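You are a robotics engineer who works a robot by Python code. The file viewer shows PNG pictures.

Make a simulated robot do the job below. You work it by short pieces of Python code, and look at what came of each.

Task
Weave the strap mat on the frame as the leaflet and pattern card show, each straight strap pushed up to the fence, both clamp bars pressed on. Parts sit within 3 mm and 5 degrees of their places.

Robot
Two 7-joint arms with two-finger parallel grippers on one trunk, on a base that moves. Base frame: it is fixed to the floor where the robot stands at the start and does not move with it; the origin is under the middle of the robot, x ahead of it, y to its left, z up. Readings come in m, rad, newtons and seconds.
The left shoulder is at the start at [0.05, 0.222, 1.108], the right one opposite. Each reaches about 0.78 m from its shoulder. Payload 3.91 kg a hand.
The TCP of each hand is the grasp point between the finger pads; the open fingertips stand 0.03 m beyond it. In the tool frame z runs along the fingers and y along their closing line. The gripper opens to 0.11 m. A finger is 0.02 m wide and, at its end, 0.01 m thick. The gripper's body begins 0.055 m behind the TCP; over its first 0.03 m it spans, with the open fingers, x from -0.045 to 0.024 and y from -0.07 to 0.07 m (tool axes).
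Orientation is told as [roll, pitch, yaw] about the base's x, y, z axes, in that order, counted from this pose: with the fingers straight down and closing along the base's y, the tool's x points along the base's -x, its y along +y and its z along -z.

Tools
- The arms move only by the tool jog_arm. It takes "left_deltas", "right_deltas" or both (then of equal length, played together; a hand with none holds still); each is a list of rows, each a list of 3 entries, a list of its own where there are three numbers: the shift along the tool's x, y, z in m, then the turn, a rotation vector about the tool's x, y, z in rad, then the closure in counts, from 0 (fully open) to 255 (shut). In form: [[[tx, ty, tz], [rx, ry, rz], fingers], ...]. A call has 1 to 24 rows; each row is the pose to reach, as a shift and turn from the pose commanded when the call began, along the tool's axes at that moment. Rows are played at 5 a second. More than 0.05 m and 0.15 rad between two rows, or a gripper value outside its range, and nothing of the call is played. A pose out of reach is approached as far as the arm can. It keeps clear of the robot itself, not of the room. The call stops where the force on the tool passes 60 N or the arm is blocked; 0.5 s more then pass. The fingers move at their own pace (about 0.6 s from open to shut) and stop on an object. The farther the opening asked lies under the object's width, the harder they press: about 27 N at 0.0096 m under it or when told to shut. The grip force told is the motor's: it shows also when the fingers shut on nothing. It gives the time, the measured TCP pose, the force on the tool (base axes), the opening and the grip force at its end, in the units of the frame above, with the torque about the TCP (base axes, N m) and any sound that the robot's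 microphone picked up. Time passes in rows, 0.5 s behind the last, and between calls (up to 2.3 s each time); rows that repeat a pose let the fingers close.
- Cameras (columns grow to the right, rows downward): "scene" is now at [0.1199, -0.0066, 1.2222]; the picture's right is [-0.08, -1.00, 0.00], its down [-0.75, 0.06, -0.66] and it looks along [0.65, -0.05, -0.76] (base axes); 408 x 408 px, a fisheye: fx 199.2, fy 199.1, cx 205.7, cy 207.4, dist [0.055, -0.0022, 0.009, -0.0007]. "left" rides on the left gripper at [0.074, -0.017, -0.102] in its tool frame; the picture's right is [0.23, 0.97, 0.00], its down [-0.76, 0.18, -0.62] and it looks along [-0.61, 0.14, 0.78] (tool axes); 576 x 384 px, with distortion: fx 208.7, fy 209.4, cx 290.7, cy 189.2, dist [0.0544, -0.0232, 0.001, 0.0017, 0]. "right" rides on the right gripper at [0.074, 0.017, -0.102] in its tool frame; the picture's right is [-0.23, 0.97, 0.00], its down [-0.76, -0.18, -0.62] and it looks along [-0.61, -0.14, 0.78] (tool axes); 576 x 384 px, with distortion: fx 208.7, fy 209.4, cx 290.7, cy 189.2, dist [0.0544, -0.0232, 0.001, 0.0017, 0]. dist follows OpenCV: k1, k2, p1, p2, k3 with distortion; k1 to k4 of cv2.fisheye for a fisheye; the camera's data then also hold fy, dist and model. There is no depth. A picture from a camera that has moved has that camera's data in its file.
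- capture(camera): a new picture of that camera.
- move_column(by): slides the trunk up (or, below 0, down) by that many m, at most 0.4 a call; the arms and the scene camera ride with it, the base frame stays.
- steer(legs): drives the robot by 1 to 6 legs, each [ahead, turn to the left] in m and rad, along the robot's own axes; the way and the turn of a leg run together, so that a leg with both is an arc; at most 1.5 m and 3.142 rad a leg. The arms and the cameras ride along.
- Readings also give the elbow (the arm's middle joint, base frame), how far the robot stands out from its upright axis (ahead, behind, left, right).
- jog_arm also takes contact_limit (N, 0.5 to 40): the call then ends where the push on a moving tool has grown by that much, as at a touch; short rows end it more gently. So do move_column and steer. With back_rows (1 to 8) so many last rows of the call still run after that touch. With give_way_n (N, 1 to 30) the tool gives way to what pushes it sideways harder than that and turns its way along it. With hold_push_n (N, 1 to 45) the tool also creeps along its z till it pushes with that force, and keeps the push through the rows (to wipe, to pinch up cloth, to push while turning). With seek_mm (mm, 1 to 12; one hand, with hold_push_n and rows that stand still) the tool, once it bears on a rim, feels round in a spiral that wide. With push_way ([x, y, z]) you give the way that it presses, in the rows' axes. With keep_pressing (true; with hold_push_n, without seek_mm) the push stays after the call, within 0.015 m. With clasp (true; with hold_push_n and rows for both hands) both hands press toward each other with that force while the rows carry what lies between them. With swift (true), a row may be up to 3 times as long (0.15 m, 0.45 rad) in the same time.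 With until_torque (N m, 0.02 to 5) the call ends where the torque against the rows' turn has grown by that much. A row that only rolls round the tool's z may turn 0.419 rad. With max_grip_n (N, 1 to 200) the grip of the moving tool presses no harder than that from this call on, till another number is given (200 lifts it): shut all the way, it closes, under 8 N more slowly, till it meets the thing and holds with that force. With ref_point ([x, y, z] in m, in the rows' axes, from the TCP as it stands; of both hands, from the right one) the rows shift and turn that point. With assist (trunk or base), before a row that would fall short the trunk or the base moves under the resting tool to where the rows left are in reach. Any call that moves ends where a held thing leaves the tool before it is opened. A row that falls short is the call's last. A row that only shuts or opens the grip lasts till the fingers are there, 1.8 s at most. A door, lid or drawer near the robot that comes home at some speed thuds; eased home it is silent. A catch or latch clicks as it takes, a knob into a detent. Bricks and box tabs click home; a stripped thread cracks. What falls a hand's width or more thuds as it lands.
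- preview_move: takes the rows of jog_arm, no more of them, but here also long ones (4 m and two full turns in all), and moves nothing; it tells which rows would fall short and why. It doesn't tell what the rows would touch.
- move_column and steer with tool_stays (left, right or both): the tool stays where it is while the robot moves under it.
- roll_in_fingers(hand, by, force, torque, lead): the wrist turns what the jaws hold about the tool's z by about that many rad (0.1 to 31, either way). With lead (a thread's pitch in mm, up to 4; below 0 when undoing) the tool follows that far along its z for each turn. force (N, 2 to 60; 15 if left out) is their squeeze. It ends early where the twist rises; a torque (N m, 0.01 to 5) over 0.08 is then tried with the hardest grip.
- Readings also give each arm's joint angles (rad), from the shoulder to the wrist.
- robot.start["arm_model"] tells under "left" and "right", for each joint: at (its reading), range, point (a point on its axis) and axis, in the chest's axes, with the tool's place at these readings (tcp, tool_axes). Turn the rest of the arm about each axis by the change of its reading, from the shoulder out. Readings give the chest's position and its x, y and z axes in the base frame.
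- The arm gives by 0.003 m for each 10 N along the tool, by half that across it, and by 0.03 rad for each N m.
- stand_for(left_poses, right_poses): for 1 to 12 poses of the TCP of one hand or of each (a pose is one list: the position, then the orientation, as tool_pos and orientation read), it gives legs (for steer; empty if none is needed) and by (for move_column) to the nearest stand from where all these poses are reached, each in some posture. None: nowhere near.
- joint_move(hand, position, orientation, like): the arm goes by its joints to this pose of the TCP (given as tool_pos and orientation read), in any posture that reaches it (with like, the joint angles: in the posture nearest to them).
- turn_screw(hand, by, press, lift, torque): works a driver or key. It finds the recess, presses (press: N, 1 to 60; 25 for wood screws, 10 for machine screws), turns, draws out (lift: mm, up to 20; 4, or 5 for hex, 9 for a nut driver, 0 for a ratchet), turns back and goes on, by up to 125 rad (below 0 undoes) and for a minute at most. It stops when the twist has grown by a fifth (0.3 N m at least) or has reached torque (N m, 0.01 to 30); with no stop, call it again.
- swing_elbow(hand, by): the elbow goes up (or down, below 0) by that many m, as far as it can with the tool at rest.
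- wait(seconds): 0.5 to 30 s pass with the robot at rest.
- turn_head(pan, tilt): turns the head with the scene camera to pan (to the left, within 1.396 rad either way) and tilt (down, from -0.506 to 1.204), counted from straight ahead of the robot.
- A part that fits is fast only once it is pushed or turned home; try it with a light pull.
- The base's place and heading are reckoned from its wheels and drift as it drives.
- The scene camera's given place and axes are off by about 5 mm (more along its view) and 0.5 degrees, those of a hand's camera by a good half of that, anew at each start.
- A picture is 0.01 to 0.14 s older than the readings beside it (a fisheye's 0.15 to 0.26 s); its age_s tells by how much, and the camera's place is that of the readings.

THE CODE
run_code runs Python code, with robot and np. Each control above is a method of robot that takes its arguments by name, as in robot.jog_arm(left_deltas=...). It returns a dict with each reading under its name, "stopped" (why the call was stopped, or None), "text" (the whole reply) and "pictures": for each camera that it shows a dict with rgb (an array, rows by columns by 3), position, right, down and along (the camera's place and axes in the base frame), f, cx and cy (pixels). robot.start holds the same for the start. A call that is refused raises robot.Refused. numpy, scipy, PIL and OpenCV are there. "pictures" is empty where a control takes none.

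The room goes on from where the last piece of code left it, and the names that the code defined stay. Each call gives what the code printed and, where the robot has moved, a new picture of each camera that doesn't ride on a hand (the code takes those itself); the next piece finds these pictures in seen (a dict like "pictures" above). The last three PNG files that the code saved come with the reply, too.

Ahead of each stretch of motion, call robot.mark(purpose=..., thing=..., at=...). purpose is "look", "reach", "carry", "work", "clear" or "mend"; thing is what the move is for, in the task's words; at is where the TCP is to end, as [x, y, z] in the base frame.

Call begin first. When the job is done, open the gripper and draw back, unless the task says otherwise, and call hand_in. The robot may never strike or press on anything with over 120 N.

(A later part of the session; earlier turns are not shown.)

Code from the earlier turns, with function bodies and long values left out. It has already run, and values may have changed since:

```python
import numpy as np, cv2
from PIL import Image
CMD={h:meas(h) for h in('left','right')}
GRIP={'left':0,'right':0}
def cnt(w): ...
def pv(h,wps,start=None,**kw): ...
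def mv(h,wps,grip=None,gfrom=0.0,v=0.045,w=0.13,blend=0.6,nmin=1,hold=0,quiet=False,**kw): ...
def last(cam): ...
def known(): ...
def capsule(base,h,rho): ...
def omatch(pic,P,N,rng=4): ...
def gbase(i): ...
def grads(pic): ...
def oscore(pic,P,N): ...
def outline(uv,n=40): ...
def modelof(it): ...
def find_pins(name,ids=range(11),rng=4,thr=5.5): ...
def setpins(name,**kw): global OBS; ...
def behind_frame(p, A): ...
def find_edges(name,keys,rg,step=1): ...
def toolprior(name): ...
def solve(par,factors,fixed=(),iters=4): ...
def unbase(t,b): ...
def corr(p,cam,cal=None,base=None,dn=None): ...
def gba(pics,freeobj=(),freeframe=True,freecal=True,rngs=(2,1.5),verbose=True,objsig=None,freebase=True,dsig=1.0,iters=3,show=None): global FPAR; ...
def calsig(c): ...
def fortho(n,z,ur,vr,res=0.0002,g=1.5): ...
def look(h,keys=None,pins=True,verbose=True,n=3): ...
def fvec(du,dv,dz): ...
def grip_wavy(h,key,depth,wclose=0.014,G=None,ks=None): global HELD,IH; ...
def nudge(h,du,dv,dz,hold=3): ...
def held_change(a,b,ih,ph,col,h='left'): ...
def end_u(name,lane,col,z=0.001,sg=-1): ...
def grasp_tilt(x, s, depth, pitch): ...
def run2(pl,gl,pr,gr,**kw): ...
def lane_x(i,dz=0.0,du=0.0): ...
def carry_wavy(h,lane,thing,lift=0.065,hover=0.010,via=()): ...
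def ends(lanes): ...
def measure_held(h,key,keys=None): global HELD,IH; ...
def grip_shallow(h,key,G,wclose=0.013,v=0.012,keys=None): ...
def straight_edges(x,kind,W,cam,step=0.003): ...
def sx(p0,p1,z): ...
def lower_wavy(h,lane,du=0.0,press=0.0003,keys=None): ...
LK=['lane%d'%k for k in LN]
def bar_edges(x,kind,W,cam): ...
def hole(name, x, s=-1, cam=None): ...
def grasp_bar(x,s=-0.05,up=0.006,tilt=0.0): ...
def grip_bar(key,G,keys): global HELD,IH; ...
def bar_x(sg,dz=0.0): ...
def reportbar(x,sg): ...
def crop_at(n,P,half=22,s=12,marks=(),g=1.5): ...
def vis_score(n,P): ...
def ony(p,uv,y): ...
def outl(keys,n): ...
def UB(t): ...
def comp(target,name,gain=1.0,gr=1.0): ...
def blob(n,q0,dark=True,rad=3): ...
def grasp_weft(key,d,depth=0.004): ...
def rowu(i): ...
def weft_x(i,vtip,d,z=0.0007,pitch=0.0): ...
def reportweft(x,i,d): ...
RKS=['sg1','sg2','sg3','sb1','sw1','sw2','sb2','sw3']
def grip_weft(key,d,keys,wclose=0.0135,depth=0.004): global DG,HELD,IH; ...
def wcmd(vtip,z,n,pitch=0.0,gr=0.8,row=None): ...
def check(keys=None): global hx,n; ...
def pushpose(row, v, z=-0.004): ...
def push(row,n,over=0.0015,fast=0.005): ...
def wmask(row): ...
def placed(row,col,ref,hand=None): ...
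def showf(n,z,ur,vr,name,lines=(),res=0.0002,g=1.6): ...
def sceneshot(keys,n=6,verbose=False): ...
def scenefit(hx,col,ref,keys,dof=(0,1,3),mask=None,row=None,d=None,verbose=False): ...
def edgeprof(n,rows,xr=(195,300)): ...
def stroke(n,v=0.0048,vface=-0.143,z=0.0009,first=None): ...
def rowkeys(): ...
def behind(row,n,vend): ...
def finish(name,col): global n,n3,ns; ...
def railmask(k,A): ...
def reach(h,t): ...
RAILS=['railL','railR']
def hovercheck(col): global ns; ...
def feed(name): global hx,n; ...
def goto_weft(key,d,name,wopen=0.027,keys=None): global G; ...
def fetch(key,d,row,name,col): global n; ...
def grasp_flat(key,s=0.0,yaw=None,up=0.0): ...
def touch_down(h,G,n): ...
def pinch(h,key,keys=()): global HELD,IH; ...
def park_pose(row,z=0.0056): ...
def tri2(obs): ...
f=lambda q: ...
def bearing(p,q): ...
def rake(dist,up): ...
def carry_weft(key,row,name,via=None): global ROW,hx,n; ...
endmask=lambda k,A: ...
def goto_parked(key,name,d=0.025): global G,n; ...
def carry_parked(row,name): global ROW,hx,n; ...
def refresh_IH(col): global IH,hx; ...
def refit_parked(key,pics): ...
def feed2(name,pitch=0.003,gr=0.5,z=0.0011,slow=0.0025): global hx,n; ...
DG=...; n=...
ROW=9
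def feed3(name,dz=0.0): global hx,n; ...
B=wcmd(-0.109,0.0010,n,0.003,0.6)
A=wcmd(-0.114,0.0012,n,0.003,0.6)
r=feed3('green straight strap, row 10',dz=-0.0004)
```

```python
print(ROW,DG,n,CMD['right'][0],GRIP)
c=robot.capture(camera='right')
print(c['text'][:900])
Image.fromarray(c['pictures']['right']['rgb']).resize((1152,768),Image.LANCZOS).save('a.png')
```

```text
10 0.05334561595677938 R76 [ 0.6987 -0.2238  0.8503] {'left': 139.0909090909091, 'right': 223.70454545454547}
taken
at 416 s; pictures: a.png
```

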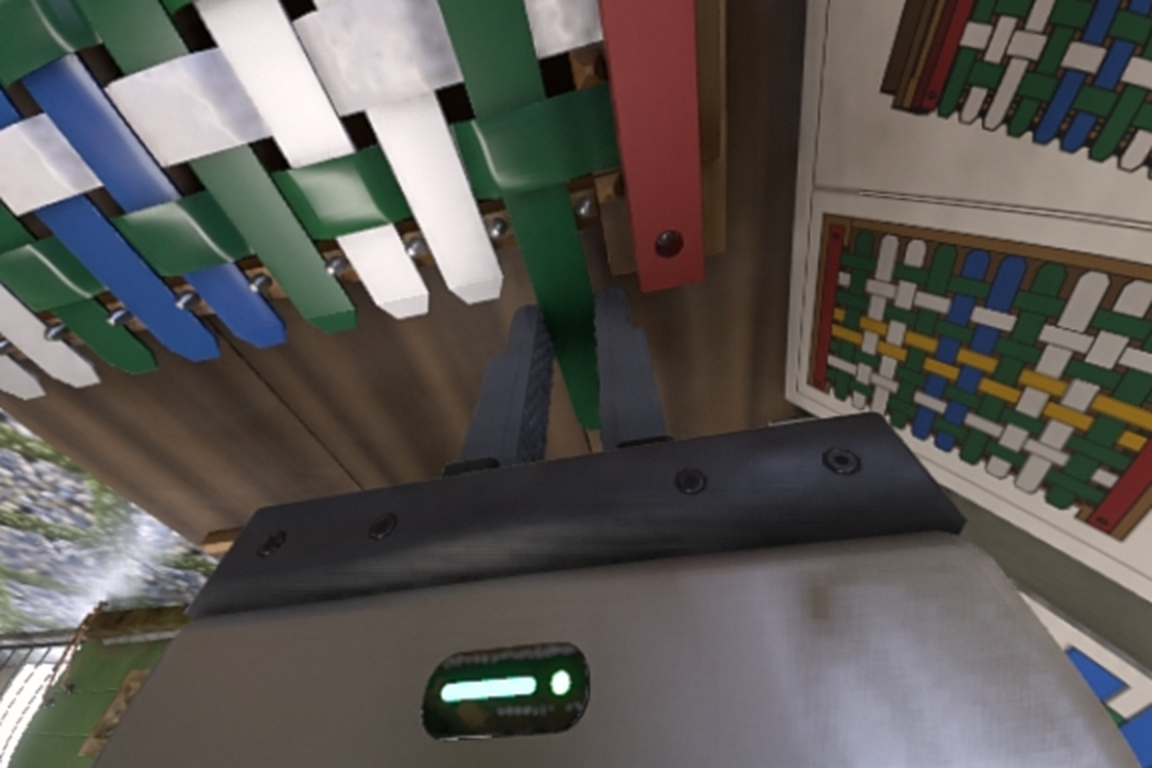

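```python
finish('green straight strap, row 10','g')
```

```text
None 0.0 [-0.2, 0.4, 0.2]
t 422.4 stopped: stopped in row 20 (right hand): the force on the tool changed by as much as was asked; the commanded pose now lies on the row's line, as far along as the tool got base [0.2101, -0.0028, 0.088] chest [0.2069, 0.0001, 1.1075]
  right [0.6995, -0.2156, 0.8489] [0.006, -0.004, -1.49] F [-0.6, -1.1, -0.5] T [-0.03, 0.0, 0.03] open 0.0 grip 19.4 
    q [1.068, 0.836, -1.093, 1.651, -1.902, 1.682, -0.85] elbow [0.4846, -0.411, 1.013]
  >> right joints allow a turn about the tool's z of: [4.014, -2.094]
  >> stops so far: 2
  >> stopped in row 20 (right hand): the force on the tool changed by as much as was asked; the commanded pose now lies on the row's line, as far along as the tool got
   rows 21 err mm [0. 0. 0.] mrad [0. 0. 0.]
R77 D [ 0.5  0.1 -1.1 -0.9  0.1 -0.5] pts:2/1.65 lane7:104/0.47 lane8:97/0.53 lane6:33/0.79 bbar:46/0.51
     true-read [-1.5 -1.1  0.8 -1.1 -2.3  0.6] true-cmd [-1.5 -1.1  0.8 -1.1 -2.3  0.6] sd [0.2 0.2 0.1 1.3 1.1 0.3]
tcp [  -0.2 -145.4   26. ]
fit: {'R77': (17, 0.28)} {}
  du,v,z mm: tip [  0.1 135.2   0.7] grip [ 0.1 -0.2  0.7] end [   0.1 -135.2    0.7] roll 0.0
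fit: {'S56': (132, 0.24)} {}
  du,v,z mm: tip [ -0.4 135.2   0.7] grip [-0.5 -0.2  0.7] end [  -0.6 -135.2    0.7] roll 0.0
at 422 s; pictures: scene, a.png
```

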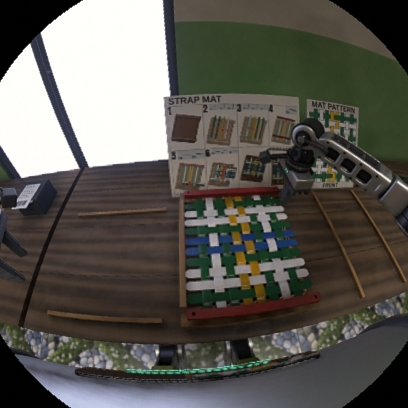

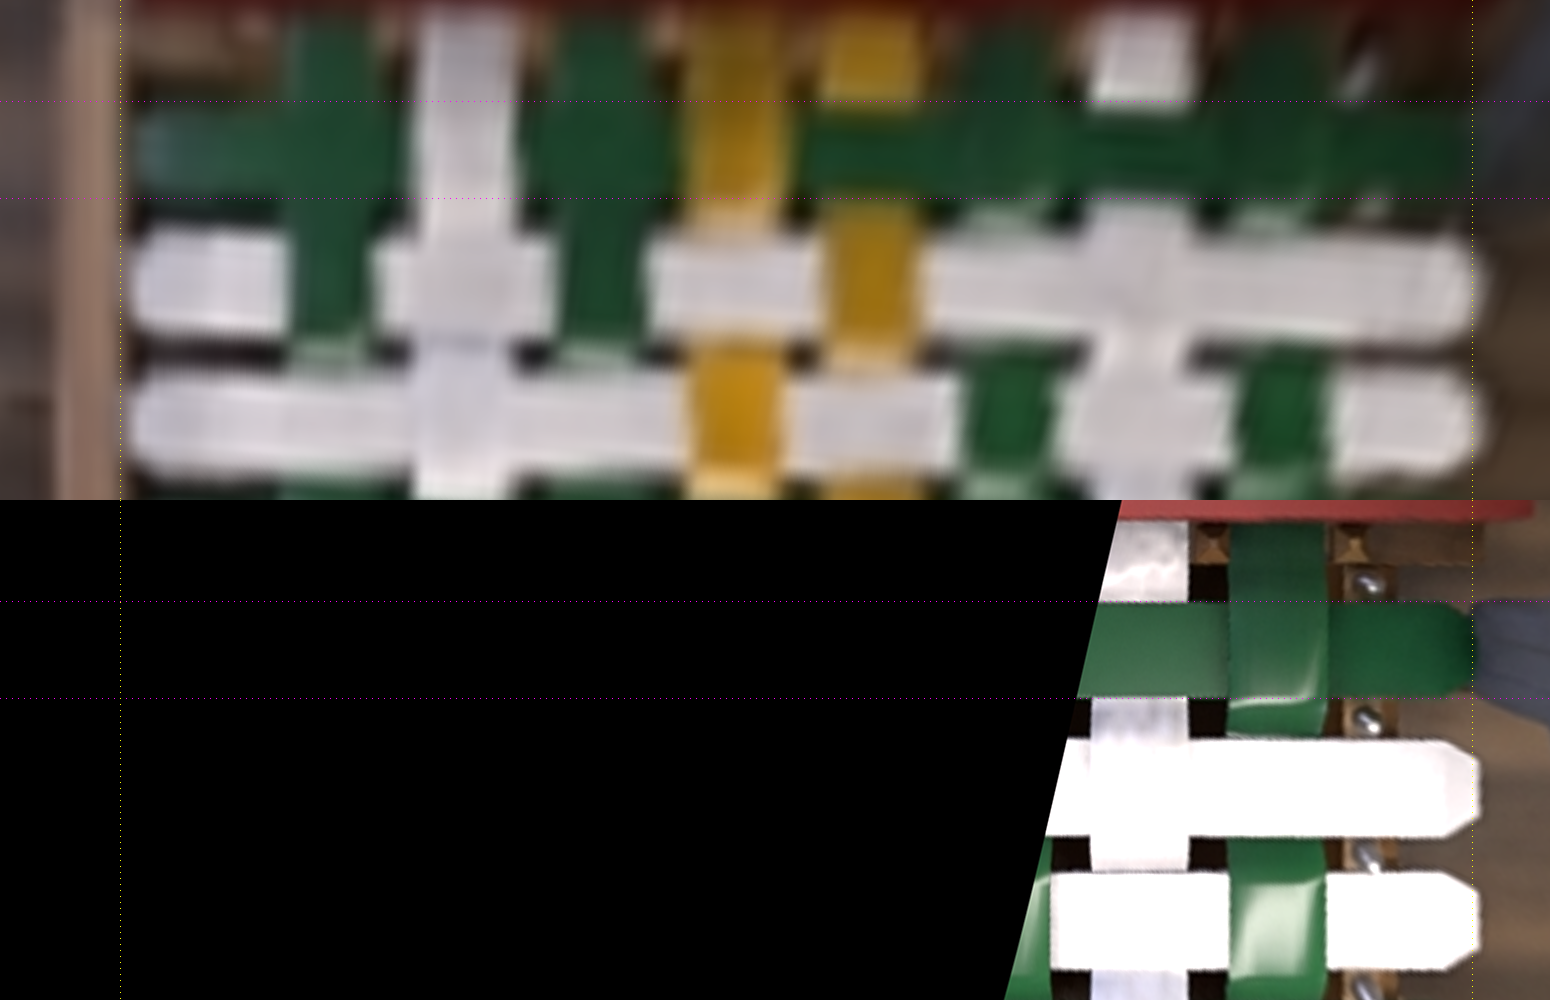

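```python
print(CMD['right'][0], fvec(0,-0.02,0))
```

```text
[ 0.6995 -0.2156  0.8489] [ 0.0016 -0.0199  0.    ]
at 422 s; pictures: none, as the robot has not moved
```

```python
p,R=CMD['right']
w1=p+fvec(0,-0.02,0.002); w2=p+fvec(-0.01,-0.06,0.04); w3=np.array([0.60,-0.40,0.94])
pv('right',[(w1,R),(w2,R),(w3,R)])
robot.mark(purpose='clear',thing='woven mat',at=list(map(float,w3)))
r=mv('right',[(w1,R,0.015),(w2,R,0.03),(w3,R,0.04)],grip=cnt(0.05),gfrom=0.4)
ns=sceneshot(LK+['bbar','fbar']+RAILS)
showf(ns,0.0007,(-0.18,0.18),(-0.16,0.17),'a.png',res=0.0003)
```

```text
every row is in reach
t 424.6 stopped: None base [0.2101, -0.0028, 0.088] chest [0.2068, 0.0002, 1.1075]
  right [0.5973, -0.4013, 0.941] [0.012, -0.004, -1.489] F [-0.5, -0.4, -0.5] T [0.02, 0.0, -0.01] open 0.0501 grip 0.1 
    q [1.016, 1.538, -0.922, 1.915, -1.564, 1.656, -1.194] elbow [0.3309, -0.5105, 1.1036]
  >> right joints allow a turn about the tool's z of: [4.189, -1.745]
  >> stops so far: 2
   rows 9 err mm [-2.7 -1.3  1. ] mrad [ 0.5 -6.   1. ]
at 425 s; pictures: scene, a.png
```

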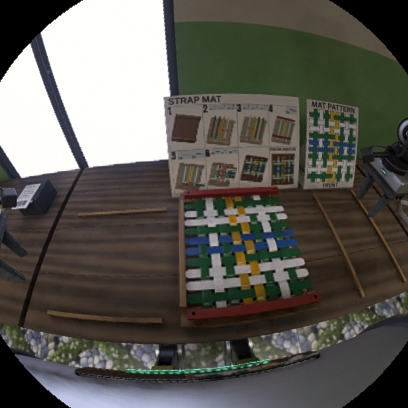

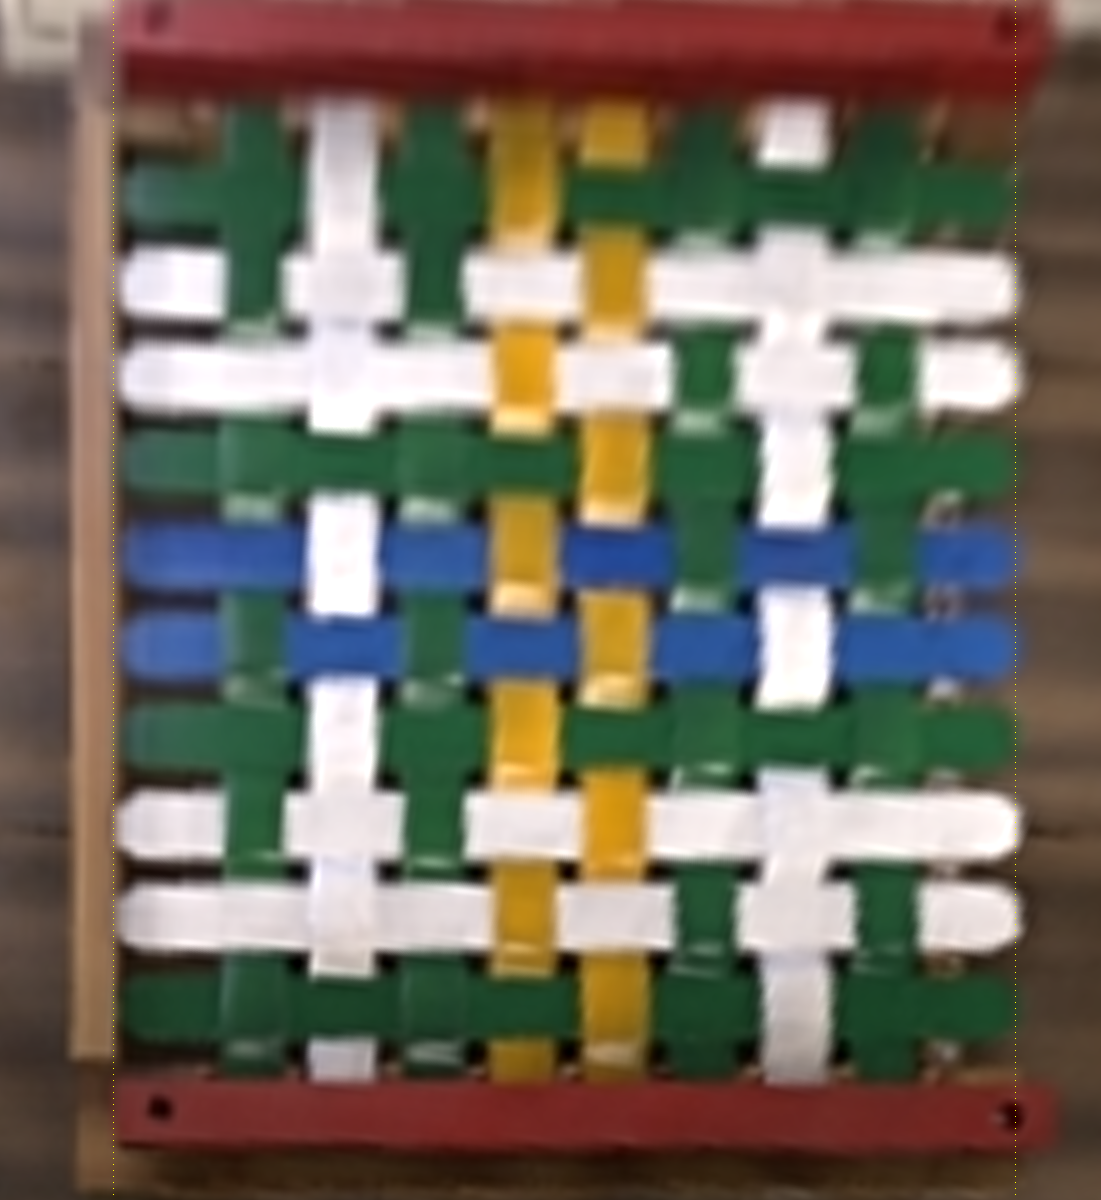

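```python
s=robot.capture(camera='scene')['pictures']['scene']['rgb']
a=Image.fromarray(s).crop((295,90,370,195)).resize((750,1050),Image.LANCZOS)
b=Image.fromarray(s).crop((170,180,330,330)).resize((1120,1050),Image.LANCZOS)
Image.fromarray(np.hstack([np.array(a),np.array(b)])).save('a.png')
rr=robot.capture(camera='right')['pictures']['right']['rgb']; ll=robot.capture(camera='left')['pictures']['left']['rgb']
Image.fromarray(rr).resize((1440,960),Image.LANCZOS).save('b.png')
Image.fromarray(ll).resize((1440,960),Image.LANCZOS).save('c.png')
```

```text
at 425 s; pictures: a.png, b.png, c.png
```

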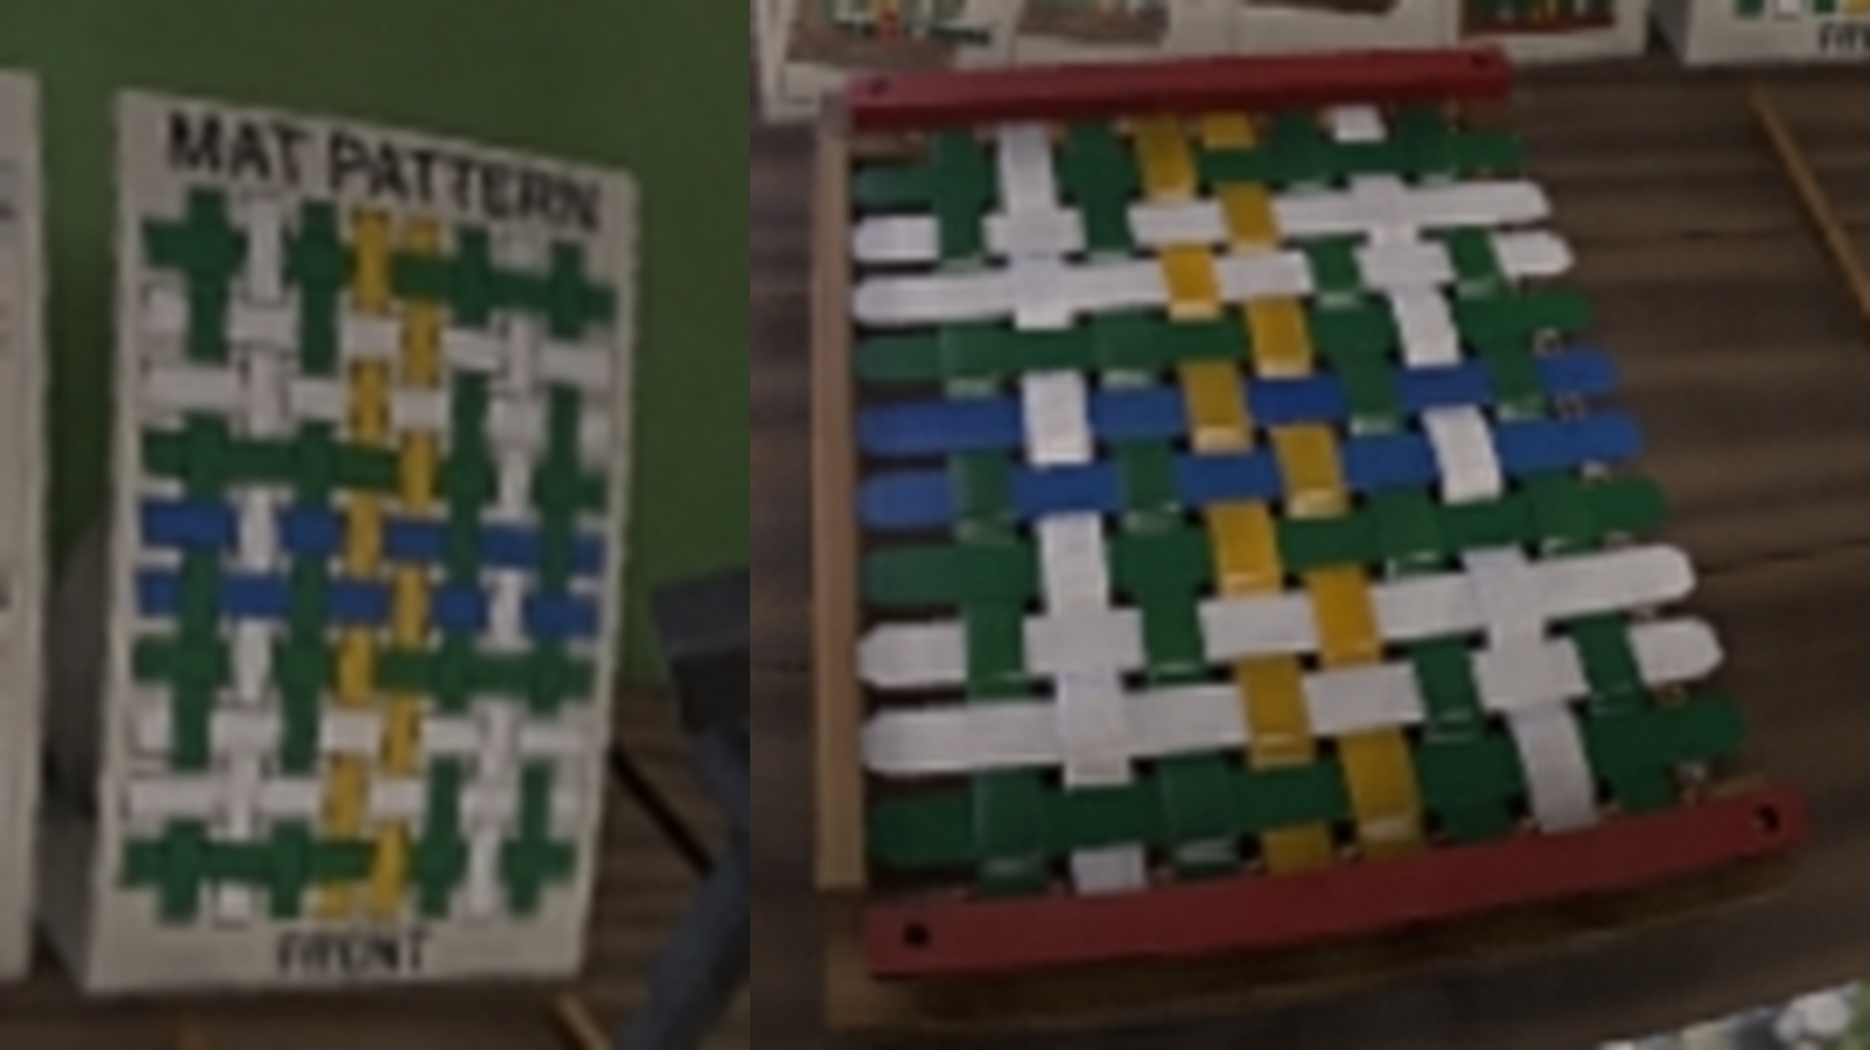

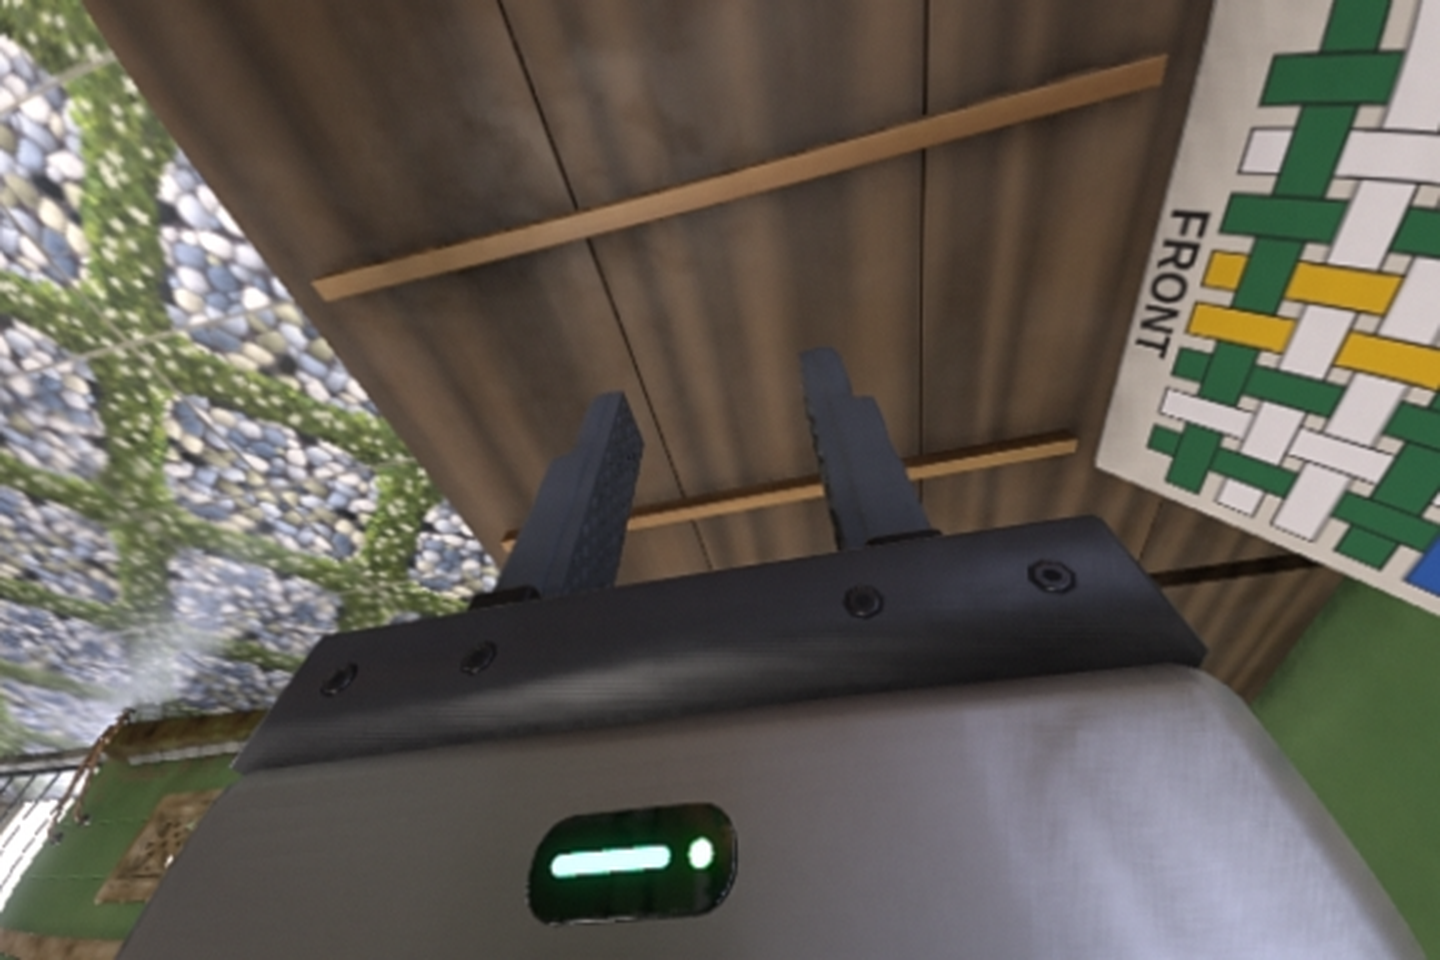

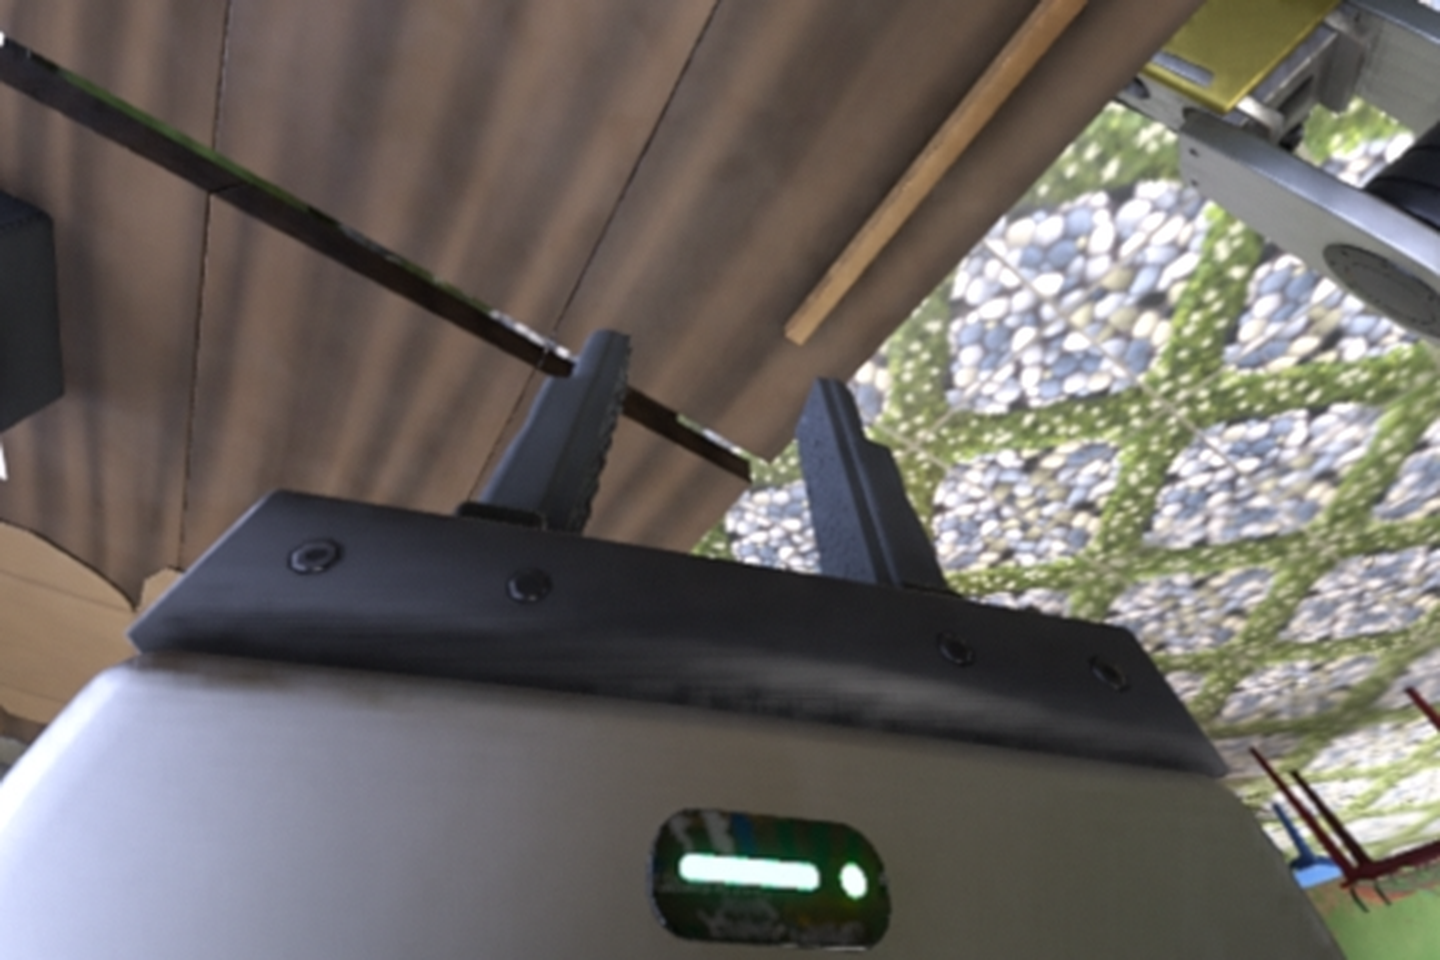

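Request:
hand_in()

```text
Handed in.
```

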